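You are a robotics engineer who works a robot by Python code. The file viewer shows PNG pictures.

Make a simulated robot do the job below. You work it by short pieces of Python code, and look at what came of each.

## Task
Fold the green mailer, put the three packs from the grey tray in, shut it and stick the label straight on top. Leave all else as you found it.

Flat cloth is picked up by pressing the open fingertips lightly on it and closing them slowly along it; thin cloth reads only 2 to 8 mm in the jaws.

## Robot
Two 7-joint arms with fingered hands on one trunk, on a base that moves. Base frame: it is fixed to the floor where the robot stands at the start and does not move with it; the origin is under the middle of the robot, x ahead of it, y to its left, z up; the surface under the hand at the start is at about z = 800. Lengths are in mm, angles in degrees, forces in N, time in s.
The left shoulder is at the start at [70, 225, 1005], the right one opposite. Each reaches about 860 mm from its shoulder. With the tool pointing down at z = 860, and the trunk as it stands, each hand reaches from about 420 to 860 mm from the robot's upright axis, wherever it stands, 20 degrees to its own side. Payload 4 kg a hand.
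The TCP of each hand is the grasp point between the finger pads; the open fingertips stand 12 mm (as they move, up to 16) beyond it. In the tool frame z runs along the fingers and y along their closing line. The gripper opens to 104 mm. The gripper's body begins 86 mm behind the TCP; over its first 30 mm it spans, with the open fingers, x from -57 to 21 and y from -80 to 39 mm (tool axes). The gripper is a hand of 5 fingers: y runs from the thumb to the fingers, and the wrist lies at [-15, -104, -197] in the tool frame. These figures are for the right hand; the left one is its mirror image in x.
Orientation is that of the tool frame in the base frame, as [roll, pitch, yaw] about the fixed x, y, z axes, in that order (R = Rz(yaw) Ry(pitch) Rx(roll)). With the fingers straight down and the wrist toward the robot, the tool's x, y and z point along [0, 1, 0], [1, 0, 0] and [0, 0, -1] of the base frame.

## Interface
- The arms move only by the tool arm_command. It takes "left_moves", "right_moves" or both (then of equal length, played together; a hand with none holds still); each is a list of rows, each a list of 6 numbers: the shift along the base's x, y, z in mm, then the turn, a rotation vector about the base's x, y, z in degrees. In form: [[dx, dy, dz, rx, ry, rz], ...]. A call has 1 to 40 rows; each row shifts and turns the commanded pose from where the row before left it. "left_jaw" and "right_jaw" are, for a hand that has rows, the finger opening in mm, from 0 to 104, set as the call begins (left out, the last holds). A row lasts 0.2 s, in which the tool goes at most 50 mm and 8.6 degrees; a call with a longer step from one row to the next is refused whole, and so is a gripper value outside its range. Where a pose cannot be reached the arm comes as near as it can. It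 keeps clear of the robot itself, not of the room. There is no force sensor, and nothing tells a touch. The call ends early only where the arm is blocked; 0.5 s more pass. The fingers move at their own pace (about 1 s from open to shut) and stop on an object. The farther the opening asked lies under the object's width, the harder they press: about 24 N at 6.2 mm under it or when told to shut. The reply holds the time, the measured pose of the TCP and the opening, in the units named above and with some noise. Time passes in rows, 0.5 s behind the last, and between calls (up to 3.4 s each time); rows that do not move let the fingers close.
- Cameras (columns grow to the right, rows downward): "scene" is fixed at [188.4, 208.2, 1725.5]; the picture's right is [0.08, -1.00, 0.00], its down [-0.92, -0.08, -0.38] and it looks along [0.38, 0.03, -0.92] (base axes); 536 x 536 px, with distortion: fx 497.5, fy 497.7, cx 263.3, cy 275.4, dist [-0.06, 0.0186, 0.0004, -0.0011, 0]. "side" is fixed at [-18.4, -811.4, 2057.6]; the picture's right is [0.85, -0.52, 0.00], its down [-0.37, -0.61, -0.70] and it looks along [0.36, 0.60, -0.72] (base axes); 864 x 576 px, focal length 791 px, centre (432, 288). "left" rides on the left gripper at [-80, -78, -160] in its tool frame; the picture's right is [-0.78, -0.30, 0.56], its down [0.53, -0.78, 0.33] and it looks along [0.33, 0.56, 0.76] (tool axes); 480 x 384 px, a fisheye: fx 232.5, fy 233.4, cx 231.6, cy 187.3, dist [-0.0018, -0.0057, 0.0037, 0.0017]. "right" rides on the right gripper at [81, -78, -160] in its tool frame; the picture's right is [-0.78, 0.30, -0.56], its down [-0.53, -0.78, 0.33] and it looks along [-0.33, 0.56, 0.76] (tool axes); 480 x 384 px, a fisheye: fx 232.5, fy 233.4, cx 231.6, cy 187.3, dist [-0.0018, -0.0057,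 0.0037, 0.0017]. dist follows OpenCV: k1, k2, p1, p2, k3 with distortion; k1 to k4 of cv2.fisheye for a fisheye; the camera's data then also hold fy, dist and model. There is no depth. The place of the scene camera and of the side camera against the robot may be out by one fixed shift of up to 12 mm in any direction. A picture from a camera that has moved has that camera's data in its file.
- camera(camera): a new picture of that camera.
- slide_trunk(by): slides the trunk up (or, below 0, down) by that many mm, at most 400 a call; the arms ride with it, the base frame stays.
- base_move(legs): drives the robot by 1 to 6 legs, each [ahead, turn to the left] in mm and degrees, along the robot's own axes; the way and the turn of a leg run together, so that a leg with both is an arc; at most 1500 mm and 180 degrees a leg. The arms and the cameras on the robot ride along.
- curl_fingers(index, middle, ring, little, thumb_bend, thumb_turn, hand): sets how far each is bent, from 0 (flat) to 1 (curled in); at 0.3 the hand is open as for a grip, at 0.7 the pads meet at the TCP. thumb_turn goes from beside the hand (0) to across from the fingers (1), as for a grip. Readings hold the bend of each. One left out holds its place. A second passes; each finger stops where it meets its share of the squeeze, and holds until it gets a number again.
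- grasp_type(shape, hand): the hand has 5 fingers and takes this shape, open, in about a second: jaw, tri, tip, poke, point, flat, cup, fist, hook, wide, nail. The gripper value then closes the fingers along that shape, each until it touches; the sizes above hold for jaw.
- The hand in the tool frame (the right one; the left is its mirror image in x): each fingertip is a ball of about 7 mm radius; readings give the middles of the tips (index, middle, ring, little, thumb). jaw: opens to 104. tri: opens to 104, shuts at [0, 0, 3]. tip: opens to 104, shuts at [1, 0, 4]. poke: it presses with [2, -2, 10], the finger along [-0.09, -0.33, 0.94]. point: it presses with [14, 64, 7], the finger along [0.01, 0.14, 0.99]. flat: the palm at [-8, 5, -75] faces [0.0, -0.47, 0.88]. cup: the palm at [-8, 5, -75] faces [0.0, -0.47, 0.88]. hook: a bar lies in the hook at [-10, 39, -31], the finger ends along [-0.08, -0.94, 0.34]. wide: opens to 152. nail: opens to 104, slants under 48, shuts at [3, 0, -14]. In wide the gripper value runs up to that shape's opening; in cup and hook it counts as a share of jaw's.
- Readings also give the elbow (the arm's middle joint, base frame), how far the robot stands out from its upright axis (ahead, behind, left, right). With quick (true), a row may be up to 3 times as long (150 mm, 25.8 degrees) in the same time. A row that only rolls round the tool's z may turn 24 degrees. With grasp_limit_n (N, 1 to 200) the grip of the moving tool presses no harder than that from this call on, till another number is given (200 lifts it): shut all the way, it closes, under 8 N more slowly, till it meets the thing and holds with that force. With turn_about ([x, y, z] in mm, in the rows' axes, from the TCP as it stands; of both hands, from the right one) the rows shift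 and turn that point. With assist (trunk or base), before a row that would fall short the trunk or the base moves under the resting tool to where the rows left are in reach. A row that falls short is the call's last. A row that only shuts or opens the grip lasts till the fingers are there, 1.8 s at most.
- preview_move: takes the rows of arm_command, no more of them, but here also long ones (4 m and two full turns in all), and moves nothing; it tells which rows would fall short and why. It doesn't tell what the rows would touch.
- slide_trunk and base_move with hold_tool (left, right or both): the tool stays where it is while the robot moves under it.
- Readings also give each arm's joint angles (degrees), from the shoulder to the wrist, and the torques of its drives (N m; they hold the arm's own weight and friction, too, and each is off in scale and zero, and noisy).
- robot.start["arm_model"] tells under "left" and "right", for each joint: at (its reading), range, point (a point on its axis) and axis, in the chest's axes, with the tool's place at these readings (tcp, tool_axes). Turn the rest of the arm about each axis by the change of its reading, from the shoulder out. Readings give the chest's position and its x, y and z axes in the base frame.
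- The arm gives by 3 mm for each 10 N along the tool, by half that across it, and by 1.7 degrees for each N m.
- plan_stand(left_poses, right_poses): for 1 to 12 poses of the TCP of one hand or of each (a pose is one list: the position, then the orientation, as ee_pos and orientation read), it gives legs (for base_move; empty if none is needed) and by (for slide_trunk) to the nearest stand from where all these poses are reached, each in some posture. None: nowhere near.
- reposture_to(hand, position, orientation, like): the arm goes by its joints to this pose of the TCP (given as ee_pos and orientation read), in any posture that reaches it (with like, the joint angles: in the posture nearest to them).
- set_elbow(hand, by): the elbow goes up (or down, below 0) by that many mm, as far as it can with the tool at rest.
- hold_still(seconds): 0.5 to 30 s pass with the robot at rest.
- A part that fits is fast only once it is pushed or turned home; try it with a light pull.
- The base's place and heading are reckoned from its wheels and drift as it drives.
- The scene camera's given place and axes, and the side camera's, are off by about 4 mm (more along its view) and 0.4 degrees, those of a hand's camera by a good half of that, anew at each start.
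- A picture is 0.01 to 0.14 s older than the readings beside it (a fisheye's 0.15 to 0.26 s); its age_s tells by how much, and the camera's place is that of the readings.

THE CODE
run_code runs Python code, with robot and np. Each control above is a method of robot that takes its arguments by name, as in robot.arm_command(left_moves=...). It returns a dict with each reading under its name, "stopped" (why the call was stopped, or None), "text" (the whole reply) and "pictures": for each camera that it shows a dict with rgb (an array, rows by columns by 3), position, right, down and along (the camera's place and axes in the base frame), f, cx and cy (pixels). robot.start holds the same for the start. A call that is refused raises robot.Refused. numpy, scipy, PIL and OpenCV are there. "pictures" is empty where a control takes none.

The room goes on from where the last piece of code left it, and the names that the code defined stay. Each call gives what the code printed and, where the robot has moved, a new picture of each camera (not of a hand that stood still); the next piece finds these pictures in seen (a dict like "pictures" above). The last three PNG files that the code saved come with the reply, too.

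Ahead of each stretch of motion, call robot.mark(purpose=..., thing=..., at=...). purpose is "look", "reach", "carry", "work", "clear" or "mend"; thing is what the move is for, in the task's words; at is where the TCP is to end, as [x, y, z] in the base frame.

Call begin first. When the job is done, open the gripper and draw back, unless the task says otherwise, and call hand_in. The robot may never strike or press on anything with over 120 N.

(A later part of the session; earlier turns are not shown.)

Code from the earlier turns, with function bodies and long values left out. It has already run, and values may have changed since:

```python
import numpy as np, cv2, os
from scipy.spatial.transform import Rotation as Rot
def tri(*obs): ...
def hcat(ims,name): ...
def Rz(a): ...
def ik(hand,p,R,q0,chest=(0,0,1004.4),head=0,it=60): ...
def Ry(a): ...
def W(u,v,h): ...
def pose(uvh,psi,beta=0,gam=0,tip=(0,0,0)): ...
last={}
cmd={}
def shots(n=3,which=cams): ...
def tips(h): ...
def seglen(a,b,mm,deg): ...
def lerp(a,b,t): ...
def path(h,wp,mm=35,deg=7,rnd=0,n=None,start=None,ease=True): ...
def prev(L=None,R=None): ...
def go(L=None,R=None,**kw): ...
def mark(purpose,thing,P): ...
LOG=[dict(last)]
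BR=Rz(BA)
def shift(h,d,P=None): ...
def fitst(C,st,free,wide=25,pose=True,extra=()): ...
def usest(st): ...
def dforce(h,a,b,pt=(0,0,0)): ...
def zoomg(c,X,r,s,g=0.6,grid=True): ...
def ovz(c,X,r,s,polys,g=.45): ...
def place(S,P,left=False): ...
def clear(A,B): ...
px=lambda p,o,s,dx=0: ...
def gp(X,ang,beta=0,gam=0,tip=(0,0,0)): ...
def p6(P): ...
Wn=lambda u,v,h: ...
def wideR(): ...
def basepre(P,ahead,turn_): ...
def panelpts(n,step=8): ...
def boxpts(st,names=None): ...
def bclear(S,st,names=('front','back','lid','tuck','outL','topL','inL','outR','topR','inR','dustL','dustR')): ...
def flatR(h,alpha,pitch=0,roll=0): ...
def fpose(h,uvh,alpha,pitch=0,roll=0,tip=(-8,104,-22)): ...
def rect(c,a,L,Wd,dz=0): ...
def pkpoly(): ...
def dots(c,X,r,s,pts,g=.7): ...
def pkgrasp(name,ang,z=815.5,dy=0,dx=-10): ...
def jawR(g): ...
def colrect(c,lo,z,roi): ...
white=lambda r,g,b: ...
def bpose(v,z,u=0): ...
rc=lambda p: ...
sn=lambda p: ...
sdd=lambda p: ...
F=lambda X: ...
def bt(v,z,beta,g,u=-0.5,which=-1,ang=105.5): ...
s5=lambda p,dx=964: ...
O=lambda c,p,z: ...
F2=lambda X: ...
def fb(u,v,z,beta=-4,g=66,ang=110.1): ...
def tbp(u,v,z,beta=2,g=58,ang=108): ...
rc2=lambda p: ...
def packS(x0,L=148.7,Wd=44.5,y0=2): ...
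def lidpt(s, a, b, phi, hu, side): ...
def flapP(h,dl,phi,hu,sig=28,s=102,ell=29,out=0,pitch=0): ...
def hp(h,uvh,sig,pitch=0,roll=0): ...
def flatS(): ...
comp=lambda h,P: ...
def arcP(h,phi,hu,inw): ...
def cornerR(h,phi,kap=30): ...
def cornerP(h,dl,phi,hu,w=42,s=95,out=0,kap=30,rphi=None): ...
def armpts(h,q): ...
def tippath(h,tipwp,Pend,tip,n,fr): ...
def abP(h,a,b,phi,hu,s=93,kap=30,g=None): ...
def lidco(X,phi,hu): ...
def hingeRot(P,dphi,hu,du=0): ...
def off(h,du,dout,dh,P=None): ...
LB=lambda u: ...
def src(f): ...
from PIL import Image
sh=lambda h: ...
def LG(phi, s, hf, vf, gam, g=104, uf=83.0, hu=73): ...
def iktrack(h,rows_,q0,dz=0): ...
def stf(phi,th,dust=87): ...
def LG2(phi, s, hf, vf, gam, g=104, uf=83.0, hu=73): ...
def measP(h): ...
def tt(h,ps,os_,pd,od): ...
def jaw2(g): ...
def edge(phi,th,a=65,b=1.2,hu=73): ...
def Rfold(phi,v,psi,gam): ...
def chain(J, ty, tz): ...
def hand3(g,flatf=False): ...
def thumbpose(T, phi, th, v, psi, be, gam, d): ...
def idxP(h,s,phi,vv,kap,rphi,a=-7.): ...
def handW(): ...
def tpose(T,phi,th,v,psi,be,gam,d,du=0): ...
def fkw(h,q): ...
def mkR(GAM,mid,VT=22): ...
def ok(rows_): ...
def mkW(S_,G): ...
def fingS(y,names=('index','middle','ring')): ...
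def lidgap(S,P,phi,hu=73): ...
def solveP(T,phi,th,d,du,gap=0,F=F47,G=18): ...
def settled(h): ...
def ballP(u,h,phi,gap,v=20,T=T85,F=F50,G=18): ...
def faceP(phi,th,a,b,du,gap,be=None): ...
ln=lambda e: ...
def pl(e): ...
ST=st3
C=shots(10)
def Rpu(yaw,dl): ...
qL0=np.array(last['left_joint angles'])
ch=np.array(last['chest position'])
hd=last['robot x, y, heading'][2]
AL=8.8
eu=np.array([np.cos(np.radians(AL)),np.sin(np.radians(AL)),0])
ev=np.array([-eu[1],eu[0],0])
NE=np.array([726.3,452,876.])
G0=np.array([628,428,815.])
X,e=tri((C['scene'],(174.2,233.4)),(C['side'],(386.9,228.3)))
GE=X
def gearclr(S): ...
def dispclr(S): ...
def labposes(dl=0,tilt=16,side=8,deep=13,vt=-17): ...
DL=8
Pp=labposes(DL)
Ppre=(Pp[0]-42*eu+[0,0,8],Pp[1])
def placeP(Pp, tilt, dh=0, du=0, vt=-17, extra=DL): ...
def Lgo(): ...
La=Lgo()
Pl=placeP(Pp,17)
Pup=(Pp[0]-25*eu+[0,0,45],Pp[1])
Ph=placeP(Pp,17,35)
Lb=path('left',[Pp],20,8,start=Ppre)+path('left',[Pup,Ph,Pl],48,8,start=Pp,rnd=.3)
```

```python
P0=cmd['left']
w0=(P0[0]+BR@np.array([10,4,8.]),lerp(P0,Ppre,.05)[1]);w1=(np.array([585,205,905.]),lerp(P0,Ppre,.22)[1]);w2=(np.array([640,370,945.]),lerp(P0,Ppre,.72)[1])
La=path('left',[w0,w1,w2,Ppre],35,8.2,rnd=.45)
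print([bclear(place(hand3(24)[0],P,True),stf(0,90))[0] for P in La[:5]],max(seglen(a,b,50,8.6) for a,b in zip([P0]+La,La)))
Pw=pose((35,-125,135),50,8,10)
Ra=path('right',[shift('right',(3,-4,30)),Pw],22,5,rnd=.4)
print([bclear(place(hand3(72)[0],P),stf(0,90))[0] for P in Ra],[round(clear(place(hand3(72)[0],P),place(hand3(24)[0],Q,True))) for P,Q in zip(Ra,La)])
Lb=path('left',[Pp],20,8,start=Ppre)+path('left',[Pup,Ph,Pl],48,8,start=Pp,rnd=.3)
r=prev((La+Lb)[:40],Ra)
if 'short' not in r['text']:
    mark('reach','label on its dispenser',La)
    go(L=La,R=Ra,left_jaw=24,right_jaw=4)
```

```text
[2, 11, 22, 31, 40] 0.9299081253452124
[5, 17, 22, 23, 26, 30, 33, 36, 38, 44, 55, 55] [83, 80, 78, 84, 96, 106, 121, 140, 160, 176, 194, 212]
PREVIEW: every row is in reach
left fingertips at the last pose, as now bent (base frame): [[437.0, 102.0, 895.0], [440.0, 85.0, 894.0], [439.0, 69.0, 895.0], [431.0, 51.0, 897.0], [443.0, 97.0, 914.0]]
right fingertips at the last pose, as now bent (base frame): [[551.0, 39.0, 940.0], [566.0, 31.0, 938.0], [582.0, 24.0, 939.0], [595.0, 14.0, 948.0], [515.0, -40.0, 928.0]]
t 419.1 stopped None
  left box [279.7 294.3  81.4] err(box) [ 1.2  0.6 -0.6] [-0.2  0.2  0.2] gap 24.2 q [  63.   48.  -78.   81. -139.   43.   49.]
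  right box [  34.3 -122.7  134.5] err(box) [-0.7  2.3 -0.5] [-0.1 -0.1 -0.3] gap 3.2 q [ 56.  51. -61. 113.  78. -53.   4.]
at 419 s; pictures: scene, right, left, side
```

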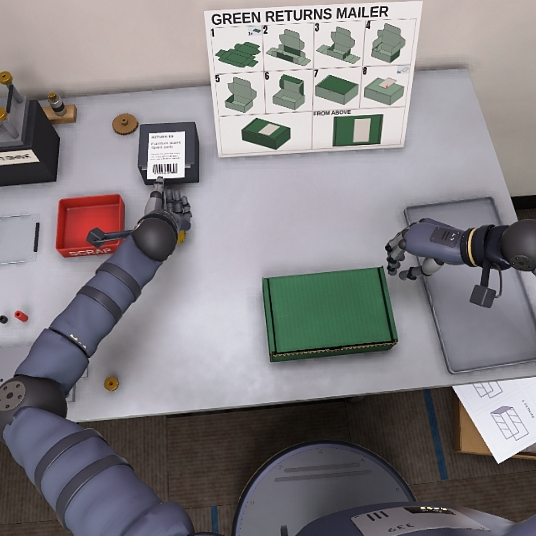

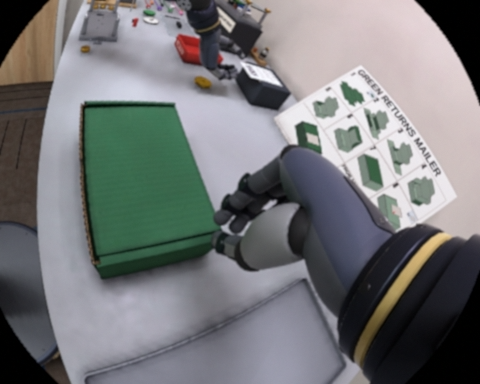

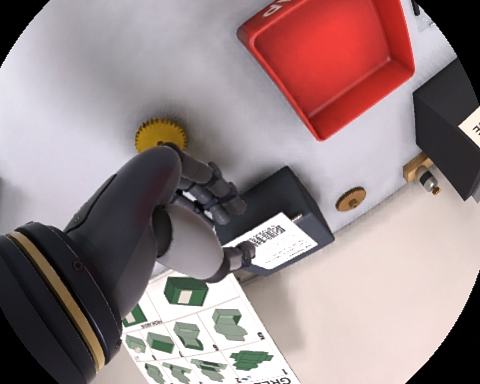

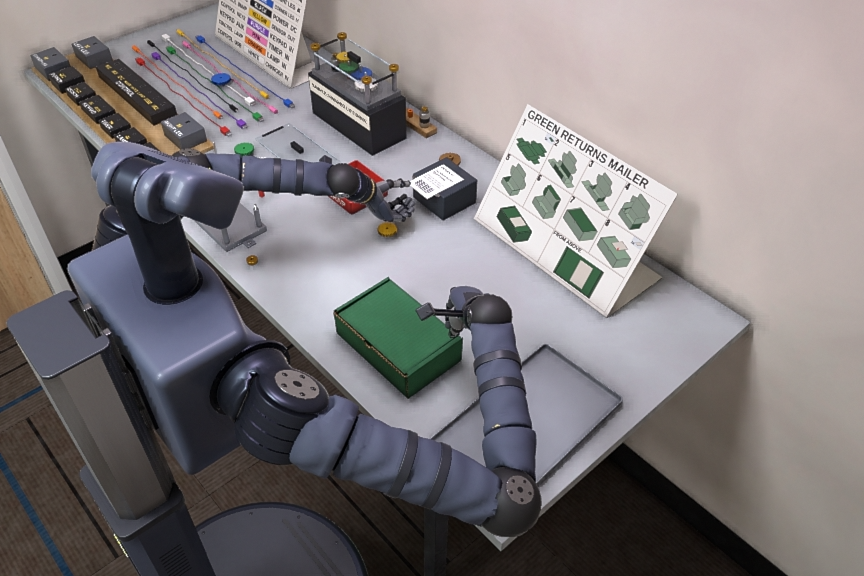

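```python
C=shots(8)
st3=dict(ST);st3.update(lid=90.5,tuck=90)
st3=fitst({k:C[k] for k in ['scene','side','right']},st3,['lid','front','back'],4)
hcat([zoomg(C['side'],W(0,0,50),75,6,.6),zoomg(C['right'],W(0,0,60),110,4,.6)],'p2.png')
lab=[NE+38*ev,NE-38*ev,NE-38*ev+115*eu,NE+38*ev+115*eu]
hcat([ovz(C['left'],NE+45*eu,60,8,[(lab,(255,0,0))],.8),ovz(C['scene'],NE+30*eu,40,10,[(lab,(255,0,0))],.8)],'p1.png')
print(np.round(tips('left')),last['left_fingertips'])
```

```text
{'x': 478.1, 'y': 113.1, 'z': 802.4, 'A': 10.7, 'front': 89.8, 'efL': 88.0, 'efR': 90.0, 'pitch': 0.0, 'roll': 0.0, 'back': 92.3, 'lid': 86.5, 'tuck': 90.0, 'outL': 90.0, 'outR': 89.0, 'dustL': 88.0, 'dustR': 88.0, 'ebR': 90.0, 'ebL': 90.0, 'topR': 85.0, 'inR': 95.0, 'topL': 85.0, 'inL': 95.0} start-frame [ 18.2 -58.8  -0. ]
origin 320 255 scale 6
origin 30 53 scale 4
origin 208 185 scale 8
origin 125 125 scale 10
[[695. 462. 864.]
 [698. 445. 865.]
 [697. 429. 865.]
 [687. 413. 864.]
 [700. 458. 903.]] [[-6.0, 19.0, 3.6], [10.7, 18.2, 4.3], [26.6, 19.3, 0.5], [41.3, 22.3, -11.6], [-0.8, -19.4, 2.9]]
at 419 s; pictures: p2.png, p1.png
```

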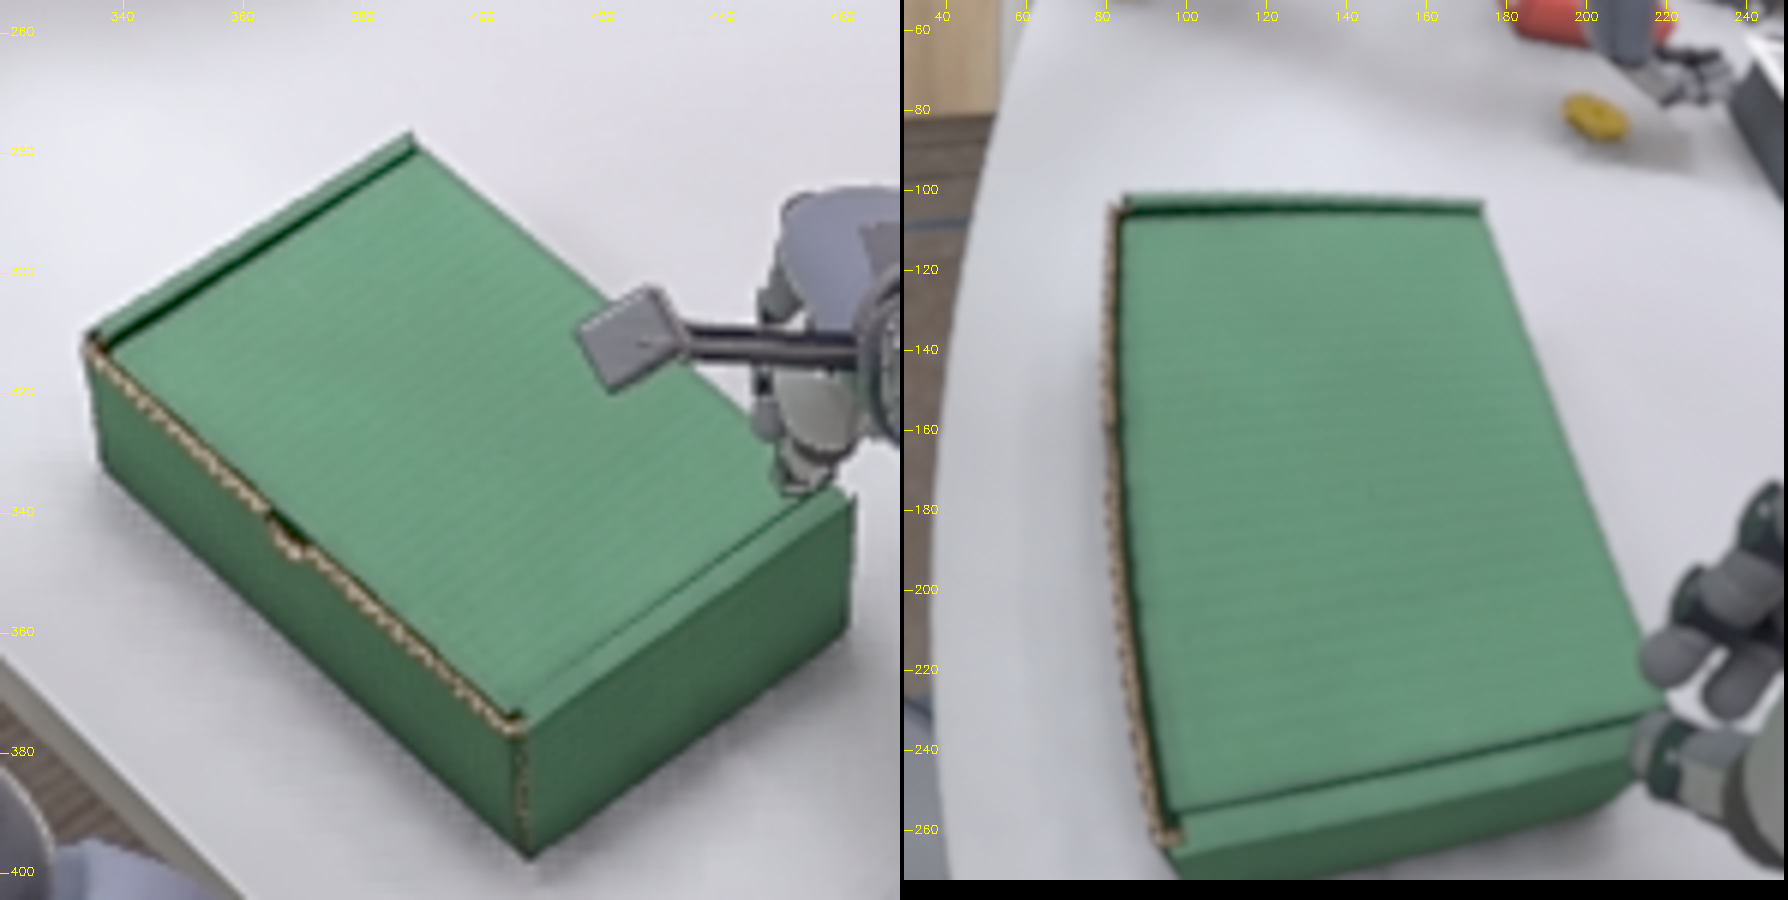

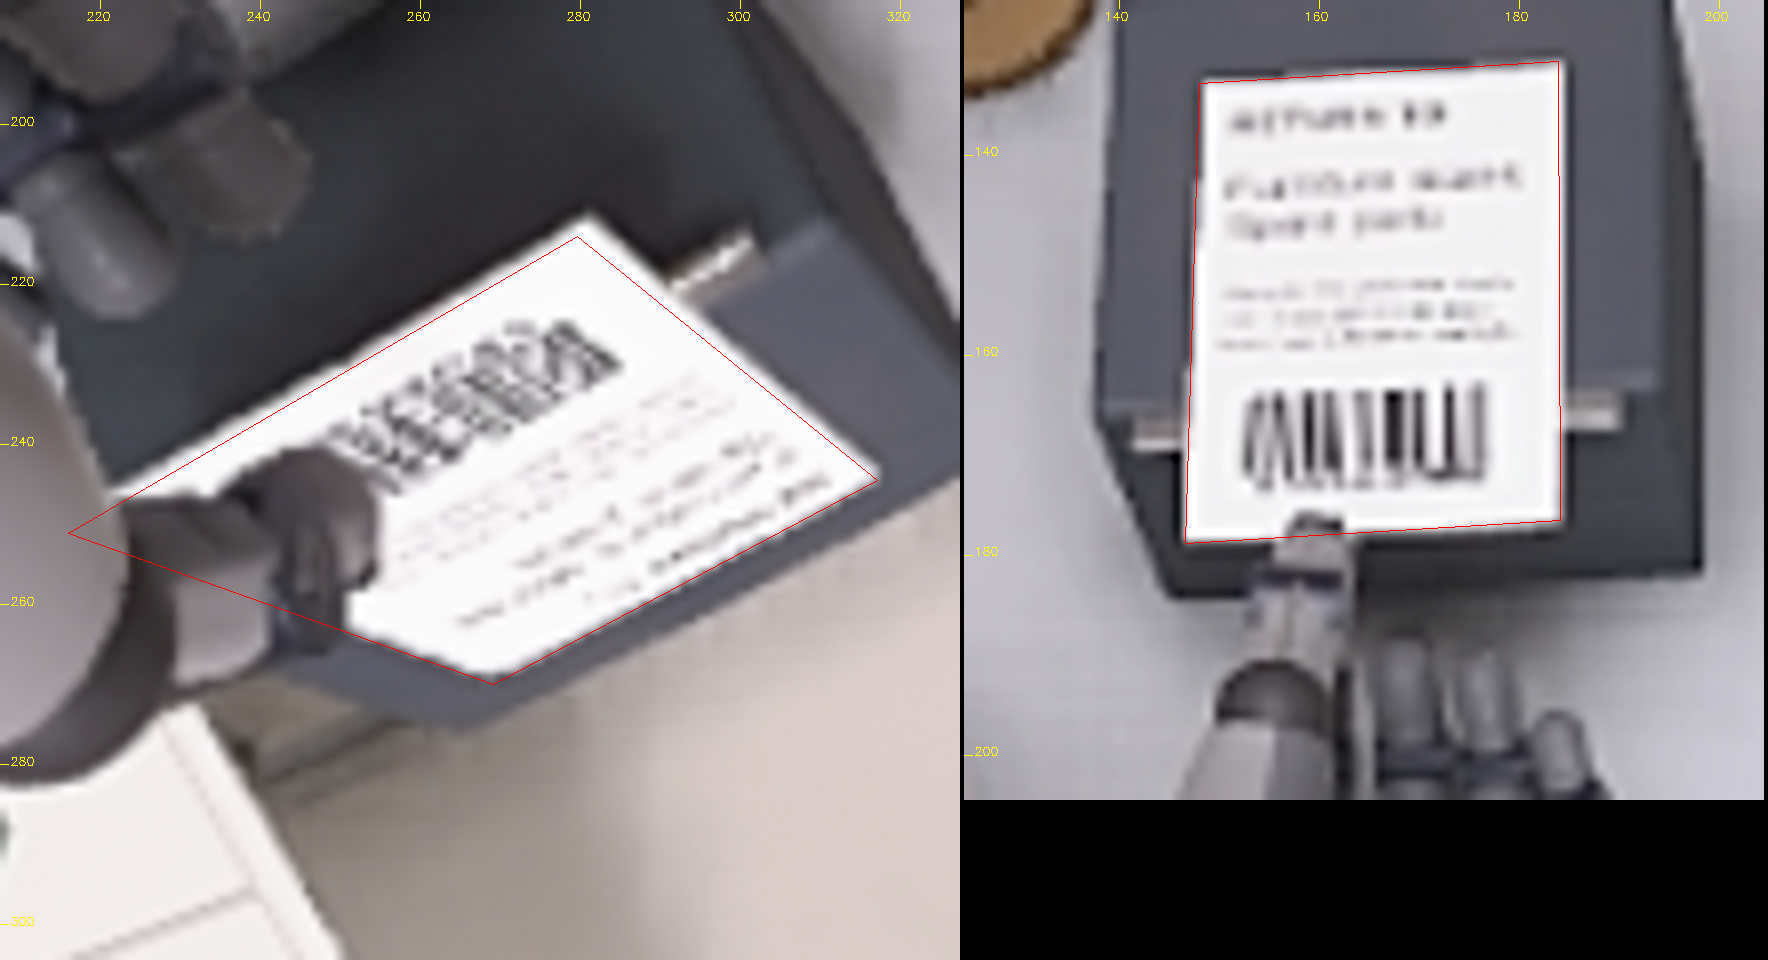

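```python
for k,a,b in [('FL',(585,209),(222,545)),('BL',(880,478),(236,82)),('BR',(488,680),(598,62))]:
    X,e=tri((C['left'],px(a,(208,185),8)),(C['scene'],px(b,(125,125),10)));print(k,X.round(1),e,((X-NE)@np.c_[eu,ev,[0,0,1]]).round(1))
X,e=tri((C['left'],px((752,232),(208,185),8)),(C['scene'],px((168,450),(125,125),10)));print('barL',((X-NE)@np.c_[eu,ev,[0,0,1]]).round(1),e)
X,e=tri((C['left'],px((825,212),(208,185),8)),(C['scene'],px((130,415),(125,125),10)));print('topFL',((X-NE)@np.c_[eu,ev,[0,0,1]]).round(1),e)
ST=st3;usest(ST)
```

```text
FL [723.2 491.1 871.4] [array([-0.3, -0.1]), array([-0.1, -0.1])] [ 2.9 39.1 -4.6]
BL [835.1 507.6 875.3] [array([-0.1,  0. ]), array([-0.1, -0. ])] [116.   38.3  -0.7]
BR [846.6 431.4 874.6] [array([0.2, 0. ]), array([0.1, 0.1])] [115.7 -38.8  -1.4]
barL [26.7 51.1 -4.1] [array([-0.6, -0.1]), array([-0.3, -0.2])]
topFL [37.2 59.4 -6.4] [array([-0.2, -0. ]), array([-0.1, -0. ])]
at 419 s; pictures: none, as the robot has not moved
```

```python
R_=Rpu(AL,DL);pin=NE+15*eu+8*ev+[0,0,-3];Pp=(pin-R_@[0,0,3],R_)
Lin=path('left',[(Pp[0]-22*eu+[0,0,1],R_),Pp],14,8)
r=prev(Lin,None)
if 'short' not in r['text']:
    mark('reach','overhang of the label',Lin)
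    go(L=Lin)
    go(L=[Pp],left_jaw=0)
    print(last['left_fingertips'],last['left_bend'])
    C=shots(4)
    hcat([ovz(C['left'],NE+45*eu,70,7,[(lab,(255,0,0))],.8),ovz(C['side'],NE+30*eu,40,10,[(lab,(255,0,0))],.8)],'p1.png')
```

```text
PREVIEW: every row is in reach
left fingertips at the last pose, as now bent (base frame): [[737.0, 468.0, 853.0], [740.0, 451.0, 853.0], [739.0, 435.0, 853.0], [729.0, 418.0, 852.0], [743.0, 463.0, 892.0]]
t 420.7 stopped None
  left box [318.7 293.6  69.6] err(box) [-0.4 -0.8 -1.4] [-0.2  0.2  0.2] gap 24.2 q [  65.   41.  -79.   67. -134.   39.   42.]
  right box [  34.4 -122.6  134.5] err(box) [-0.9  2.3 -0.5] [-0.1 -0.1 -0.3] gap 3.2 q [ 56.  51. -61. 113.  78. -53.   4.]
t 422.2 stopped None
  left box [318.6 292.8  70.5] err(box) [-0.6 -1.6 -0.5] [-0.2  0.   0.3] gap 0.3 q [  65.   41.  -79.   67. -134.   39.   42.]
  right box [  34.3 -122.6  134.6] err(box) [-1.   2.4 -0.4] [-0.1 -0.1 -0.3] gap 3.2 q [ 56.  51. -61. 113.  78. -53.   4.]
[[-5.3, 4.0, 3.4], [12.0, 3.6, 3.4], [28.2, 1.9, 0.7], [42.6, 2.9, -12.2], [0.2, -8.3, 3.0]] [0.71, 0.71, 0.71, 0.71, 0.69, 1.0]
origin 178 176 scale 7
origin 386 145 scale 10
at 422 s; pictures: scene, left, side, p1.png
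```

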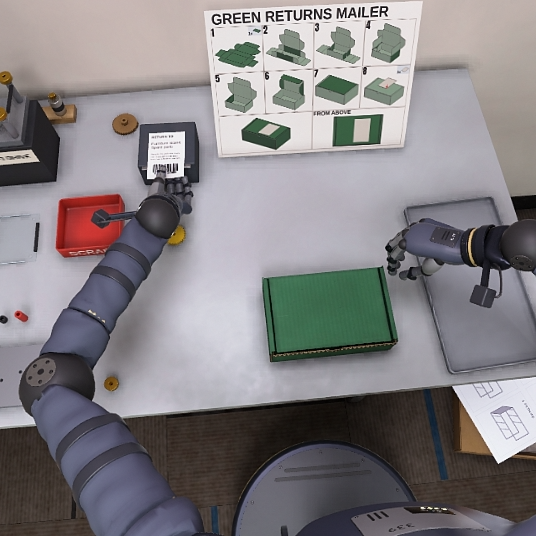

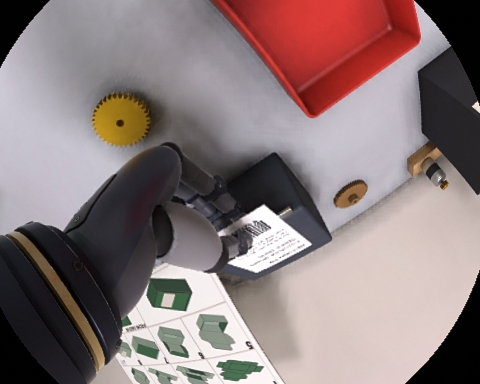

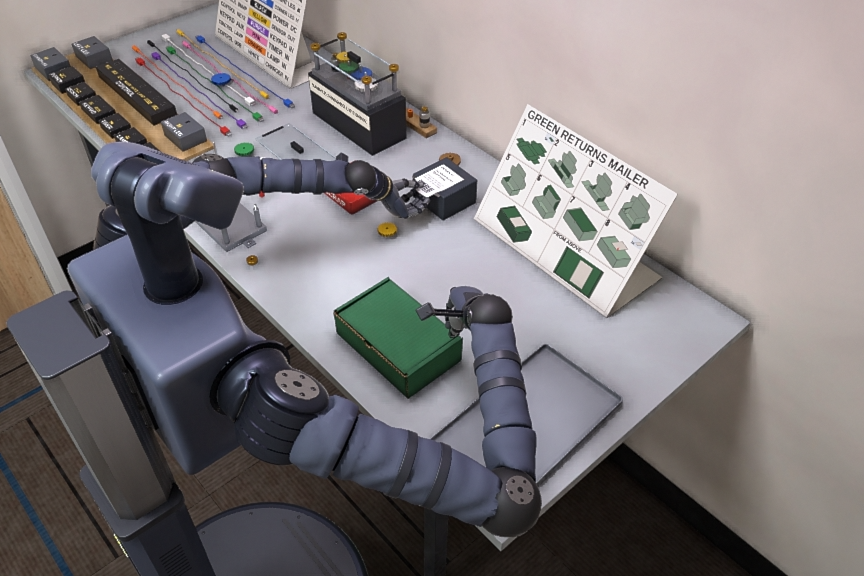

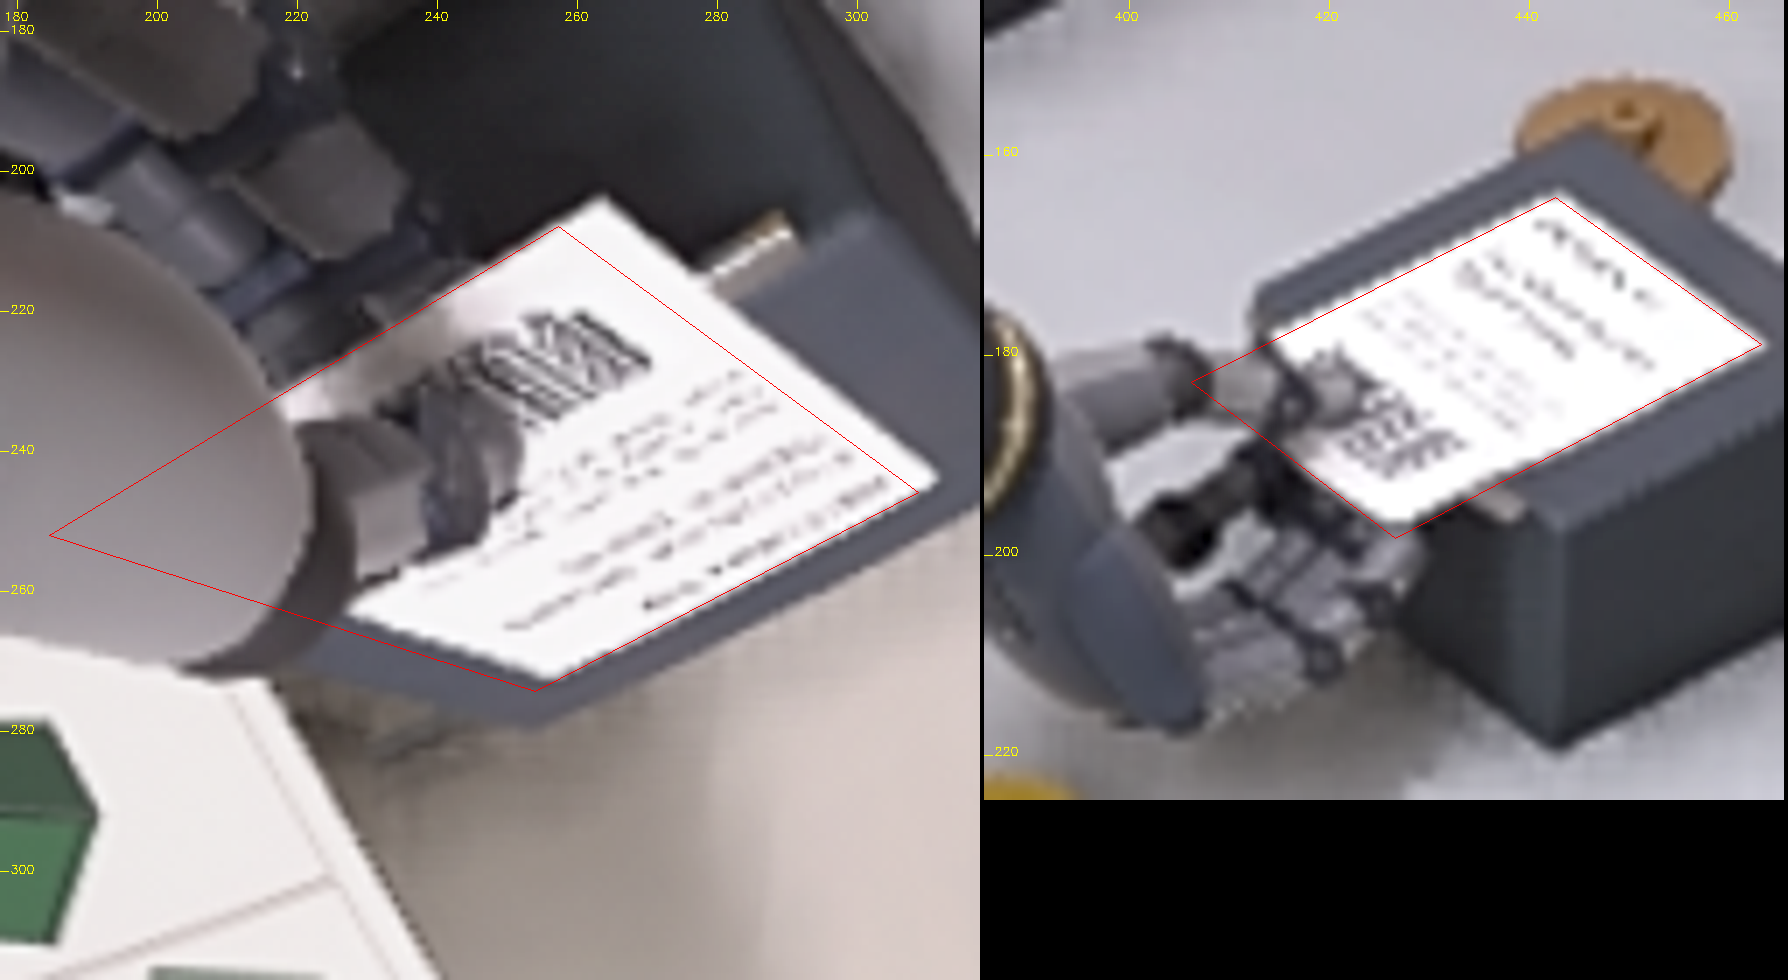

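```python
Lu=path('left',[(Pp[0]-6*eu+[0,0,14],Pp[1]),(Pp[0]-28*eu-6*ev+[0,0,50],Pp[1])],11,8,rnd=.3)
mark('carry','label, peeled off the dispenser',Lu)
go(L=Lu)
print(last['left_fingertips'],dforce('left',LOG[-2],LOG[-1])[0])
C=shots(5);p,R=measP('left');X=p+R@[8,0,50]
hcat([zoomg(C['left'],X,80,6,.8),zoomg(C['side'],X,45,10,.8)],'p1.png')
hcat([zoomg(C['scene'],X,42,10,.8),zoomg(C['right'],X,40,10,.8)],'p2.png')
```

```text
t 424.0 stopped None
  left box [291.3 291.1 119.2] err(box) [ 0.3  1.7 -1.8] [-0.2  0.3  0.4] gap 0.2 q [  67.   47.  -77.   80. -135.   47.   45.]
  right box [  34.4 -122.6  134.6] err(box) [-0.9  2.3 -0.4] [-0.1 -0.1 -0.3] gap 3.2 q [ 56.  51. -61. 113.  78. -53.   4.]
[[-6.6, 4.1, 4.1], [10.3, 4.8, 3.2], [28.9, 0.8, 1.3], [42.6, 2.9, -12.2], [0.1, -5.2, 2.2]] [3.4 1.  1.6]
origin 176 160 scale 6
origin 383 127 scale 10
origin 122 110 scale 10
origin 222 20 scale 10
at 424 s; pictures: scene, left, side, p1.png, p2.png
```

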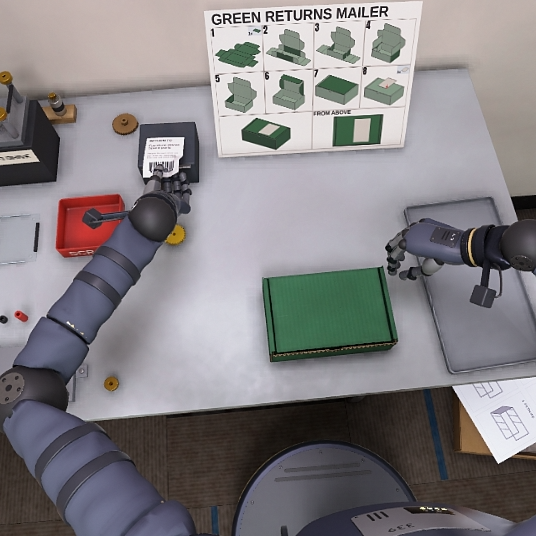

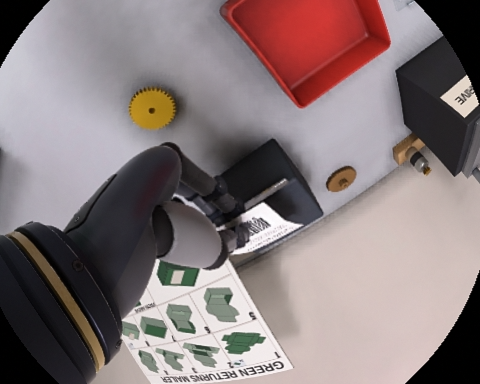

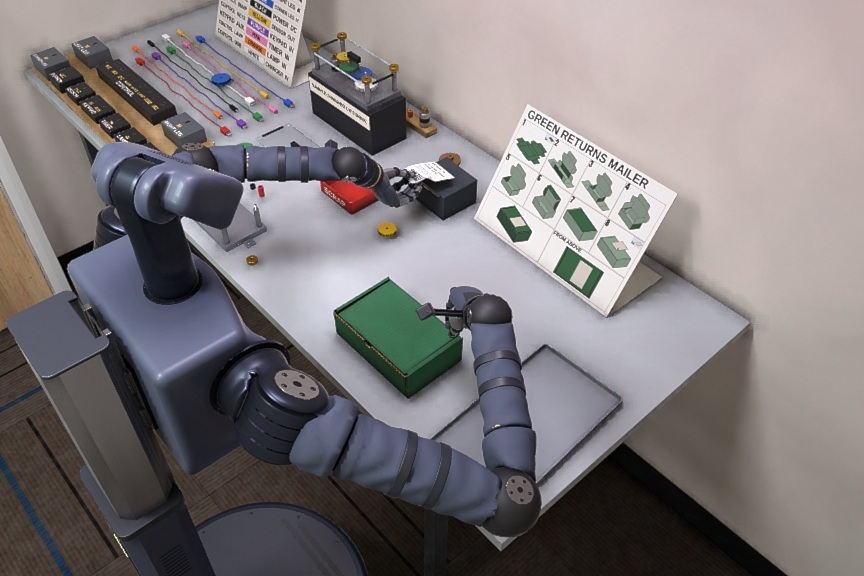

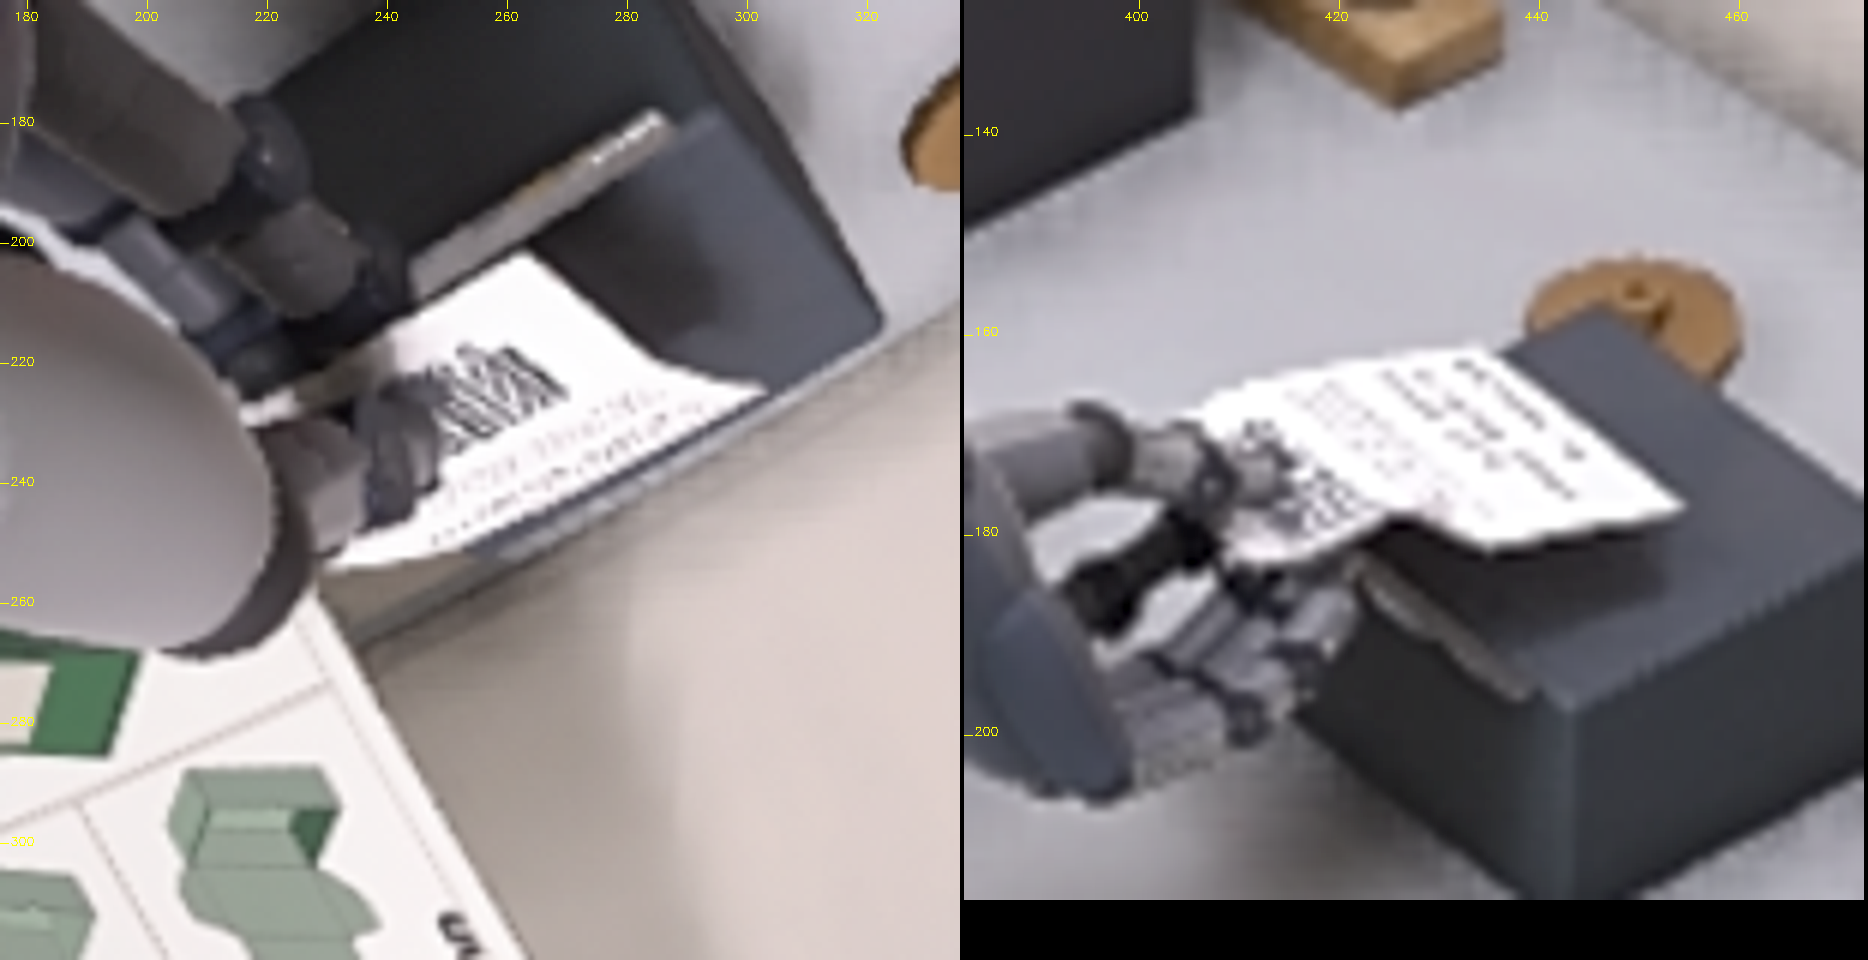

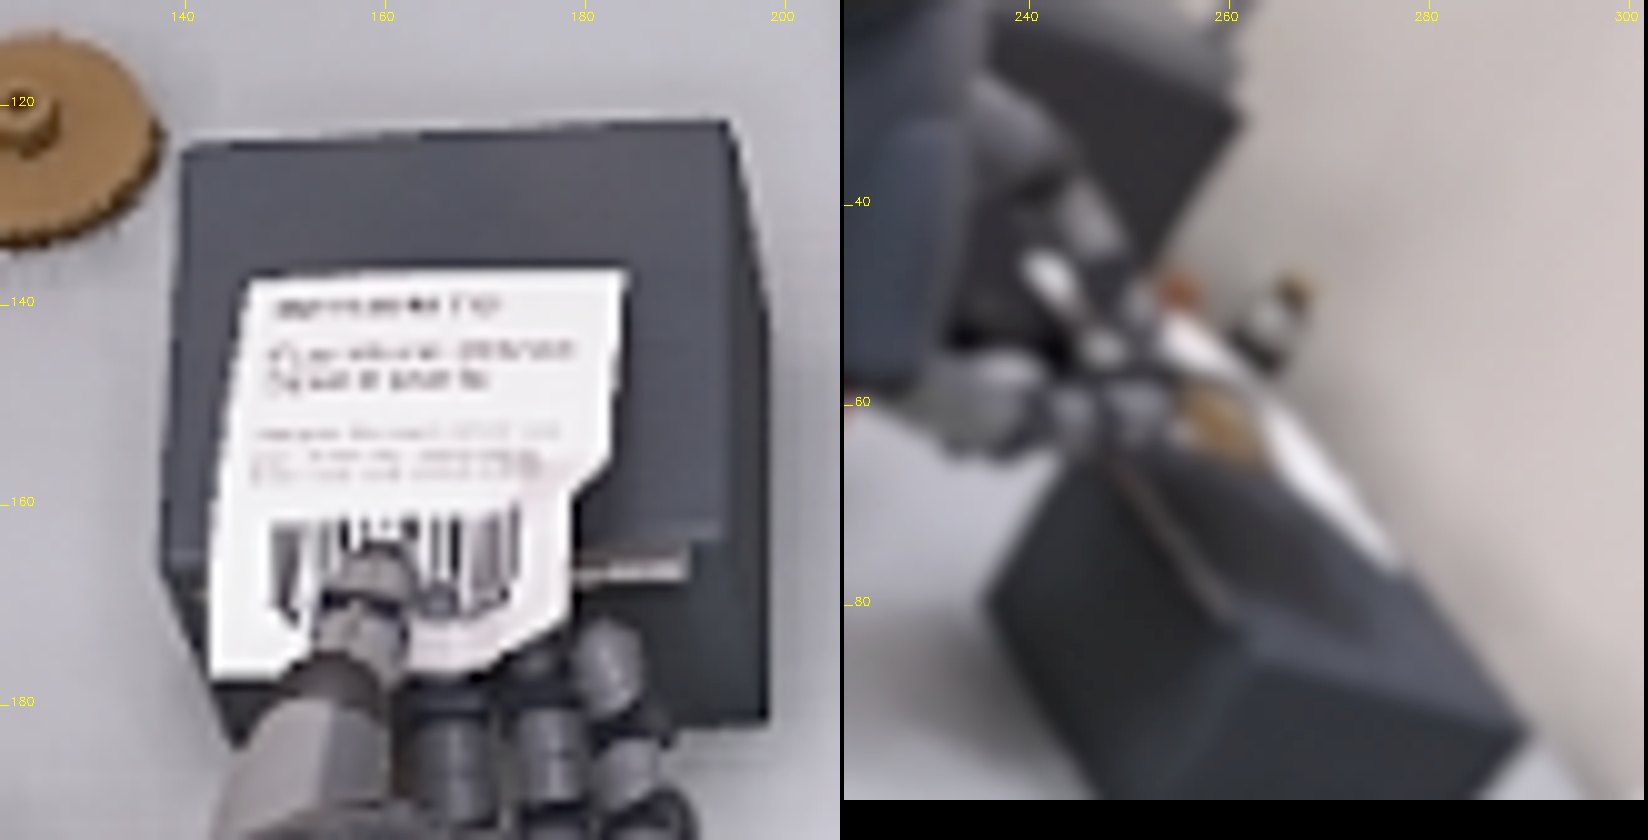

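```python
p,R=measP('left')
S1=lambda a:(C['scene'],px(a,(122,110),10));S2=lambda a:(C['side'],px(a,(383,127),10,964));S3=lambda a:(C['left'],px(a,(176,160),6))
def rep(k,*o):
    X,e=tri(*o);print(k,X.round(),'rel',((X-p)@np.c_[eu,ev,[0,0,1]]).round(),'tool',(R.T@(X-p)).round(),e);return X
rep('BL',S1((250,280)),S2((1478,345)),S3((768,388)))
rep('BR',S1((626,270)),S2((1686,506)))
rep('FL',S1((210,678)),S3((525,250)))
rep('r1',S1((610,455)),S2((1485,550)))
rep('r2',S1((570,500)),S2((1400,514)))
rep('r2b',S1((570,620)),S2((1400,514)))
rep('r3',S1((490,665)),S2((1290,563)))
rep('r3b',S1((570,620)),S2((1290,563)))
hcat([zoomg(C['side'],p+R@[15,0,20],22,20,1.4),zoomg(C['scene'],p+R@[15,0,20],22,20,1.4)],'p1.png')
```

```text
BL [805. 501. 899.] rel [101.  33. -22.] tool [-32.   7. 103.] [array([-0.6, -0.2]), array([0. , 0.4]), array([-0.2,  0.6])]
BR [815. 424. 899.] rel [ 99. -45. -23.] tool [ 46.   8. 101.] [array([-0. , -0.4]), array([-0.2,  0.2])]
FL [696. 484. 920.] rel [-9. 33. -2.] tool [-33.   3.  -8.] [array([-0.3, -0.3]), array([-1.1, -0.4])]
r1 [754. 415. 917.] rel [ 38. -45.  -4.] tool [45. -1. 38.] [array([-0. ,  0.4]), array([ 0.2, -0.2])]
r2 [732. 416. 935.] rel [ 16. -40.  13.] tool [ 40. -15.  13.] [array([-0.,  0.]), array([ 0., -0.])]
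r2b [721. 415. 930.] rel [  5. -40.   9.] tool [40. -9.  3.] [array([ 0.3, -5.9]), array([-3.6,  3.4])]
r3 [708. 431. 918.] rel [ -5. -22.  -4.] tool [22.  5. -5.] [array([ 0.1, -1.6]), array([-1. ,  0.9])]
r3b [701. 411. 938.] rel [-16. -40.  17.] tool [ 40. -14. -18.] [array([-0. ,  0.9]), array([ 0.5, -0.5])]
origin 398 155 scale 20
origin 145 141 scale 20
at 424 s; pictures: p1.png
```

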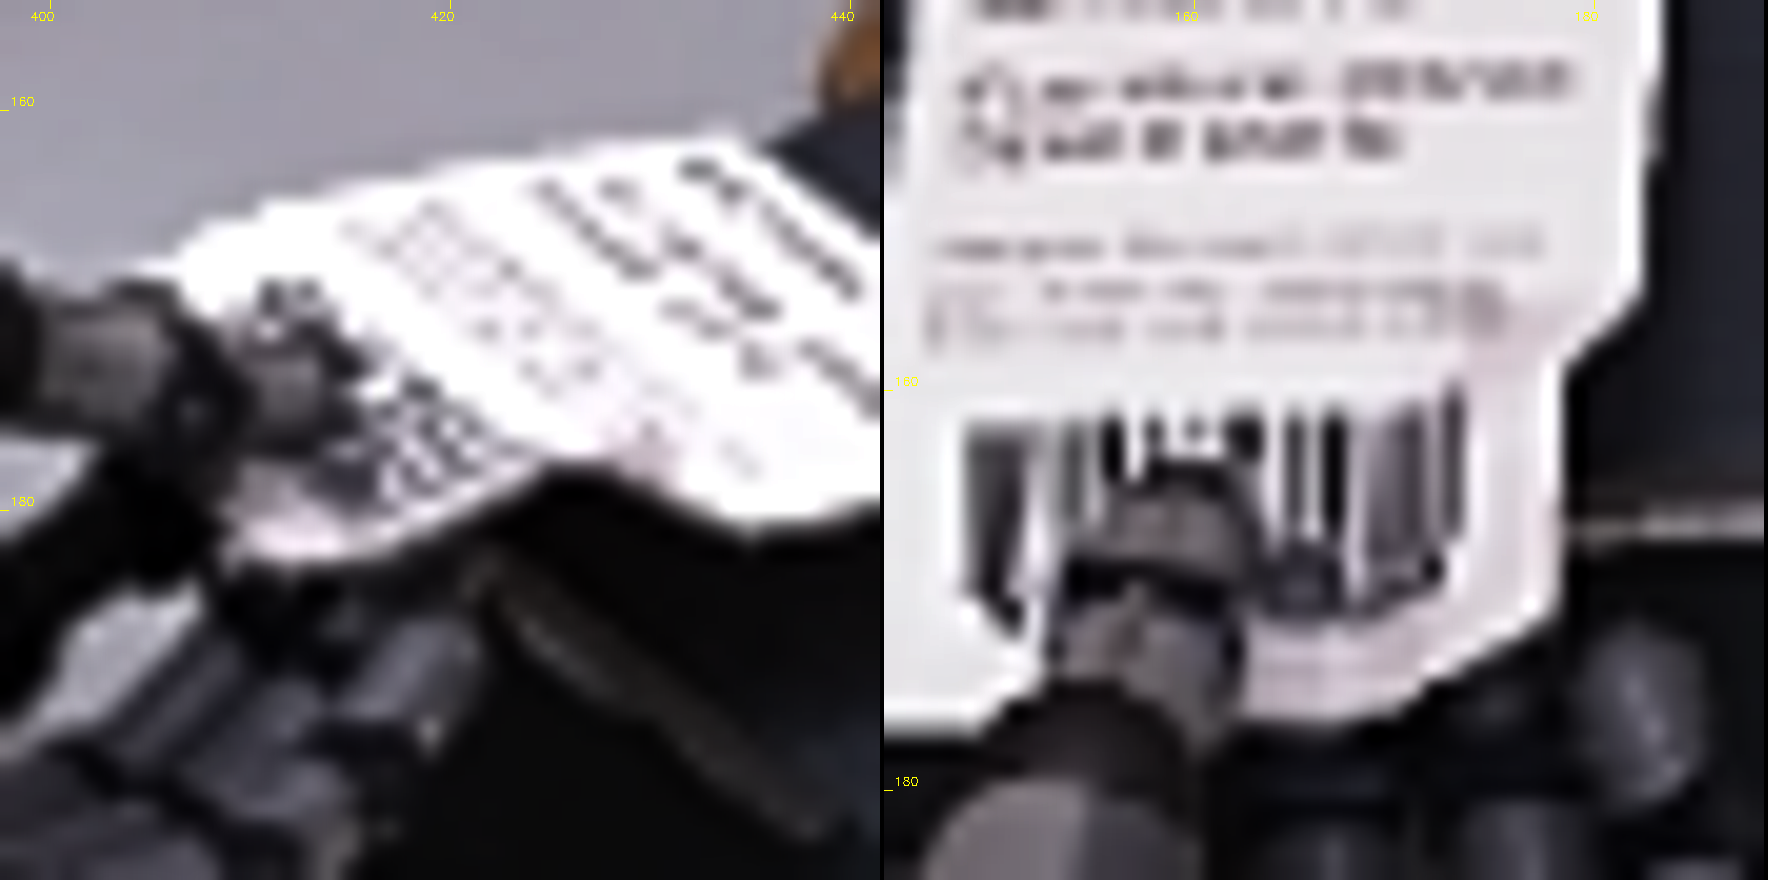

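```python
C=shots(4)
for k in C: print(k,C[k]['position'])
Image.fromarray(np.clip(C['side']['rgb'],0,255).astype('uint8')).save('a.png')
hcat([np.clip(C[k]['rgb'],0,255).astype('uint8') for k in ['scene','left','right']],'b.png')
lidp=[W(-68,-101,72.5),W(72,-101,72.5),W(72,101,72.5),W(-68,101,72.5)]
hcat([ovz(C['scene'],W(0,0,72),85,5,[(lidp,(255,0,0))],.7),ovz(C['side'],W(0,0,72),85,5,[(lidp,(255,0,0))],.7)],'p1.png')
print(last['left_ee_pos'],last['right_ee_pos'],last['left_fingertips'])
```

```text
scene [ 185.48  204.45 1730.93]
side [ -18.23 -821.85 2057.59]
left [ 558.26  507.71 1020.76]
right [ 440.86  -68.   1094.52]
origin 243 223 scale 5
origin 310 237 scale 5
[710.2, 453.3, 921.6] [534.7, -0.9, 937.0] [[-6.6, 4.1, 4.1], [10.3, 4.8, 3.2], [28.9, 0.8, 1.3], [42.6, 2.9, -12.2], [0.1, -5.2, 2.2]]
at 424 s; pictures: a.png, b.png, p1.png
```

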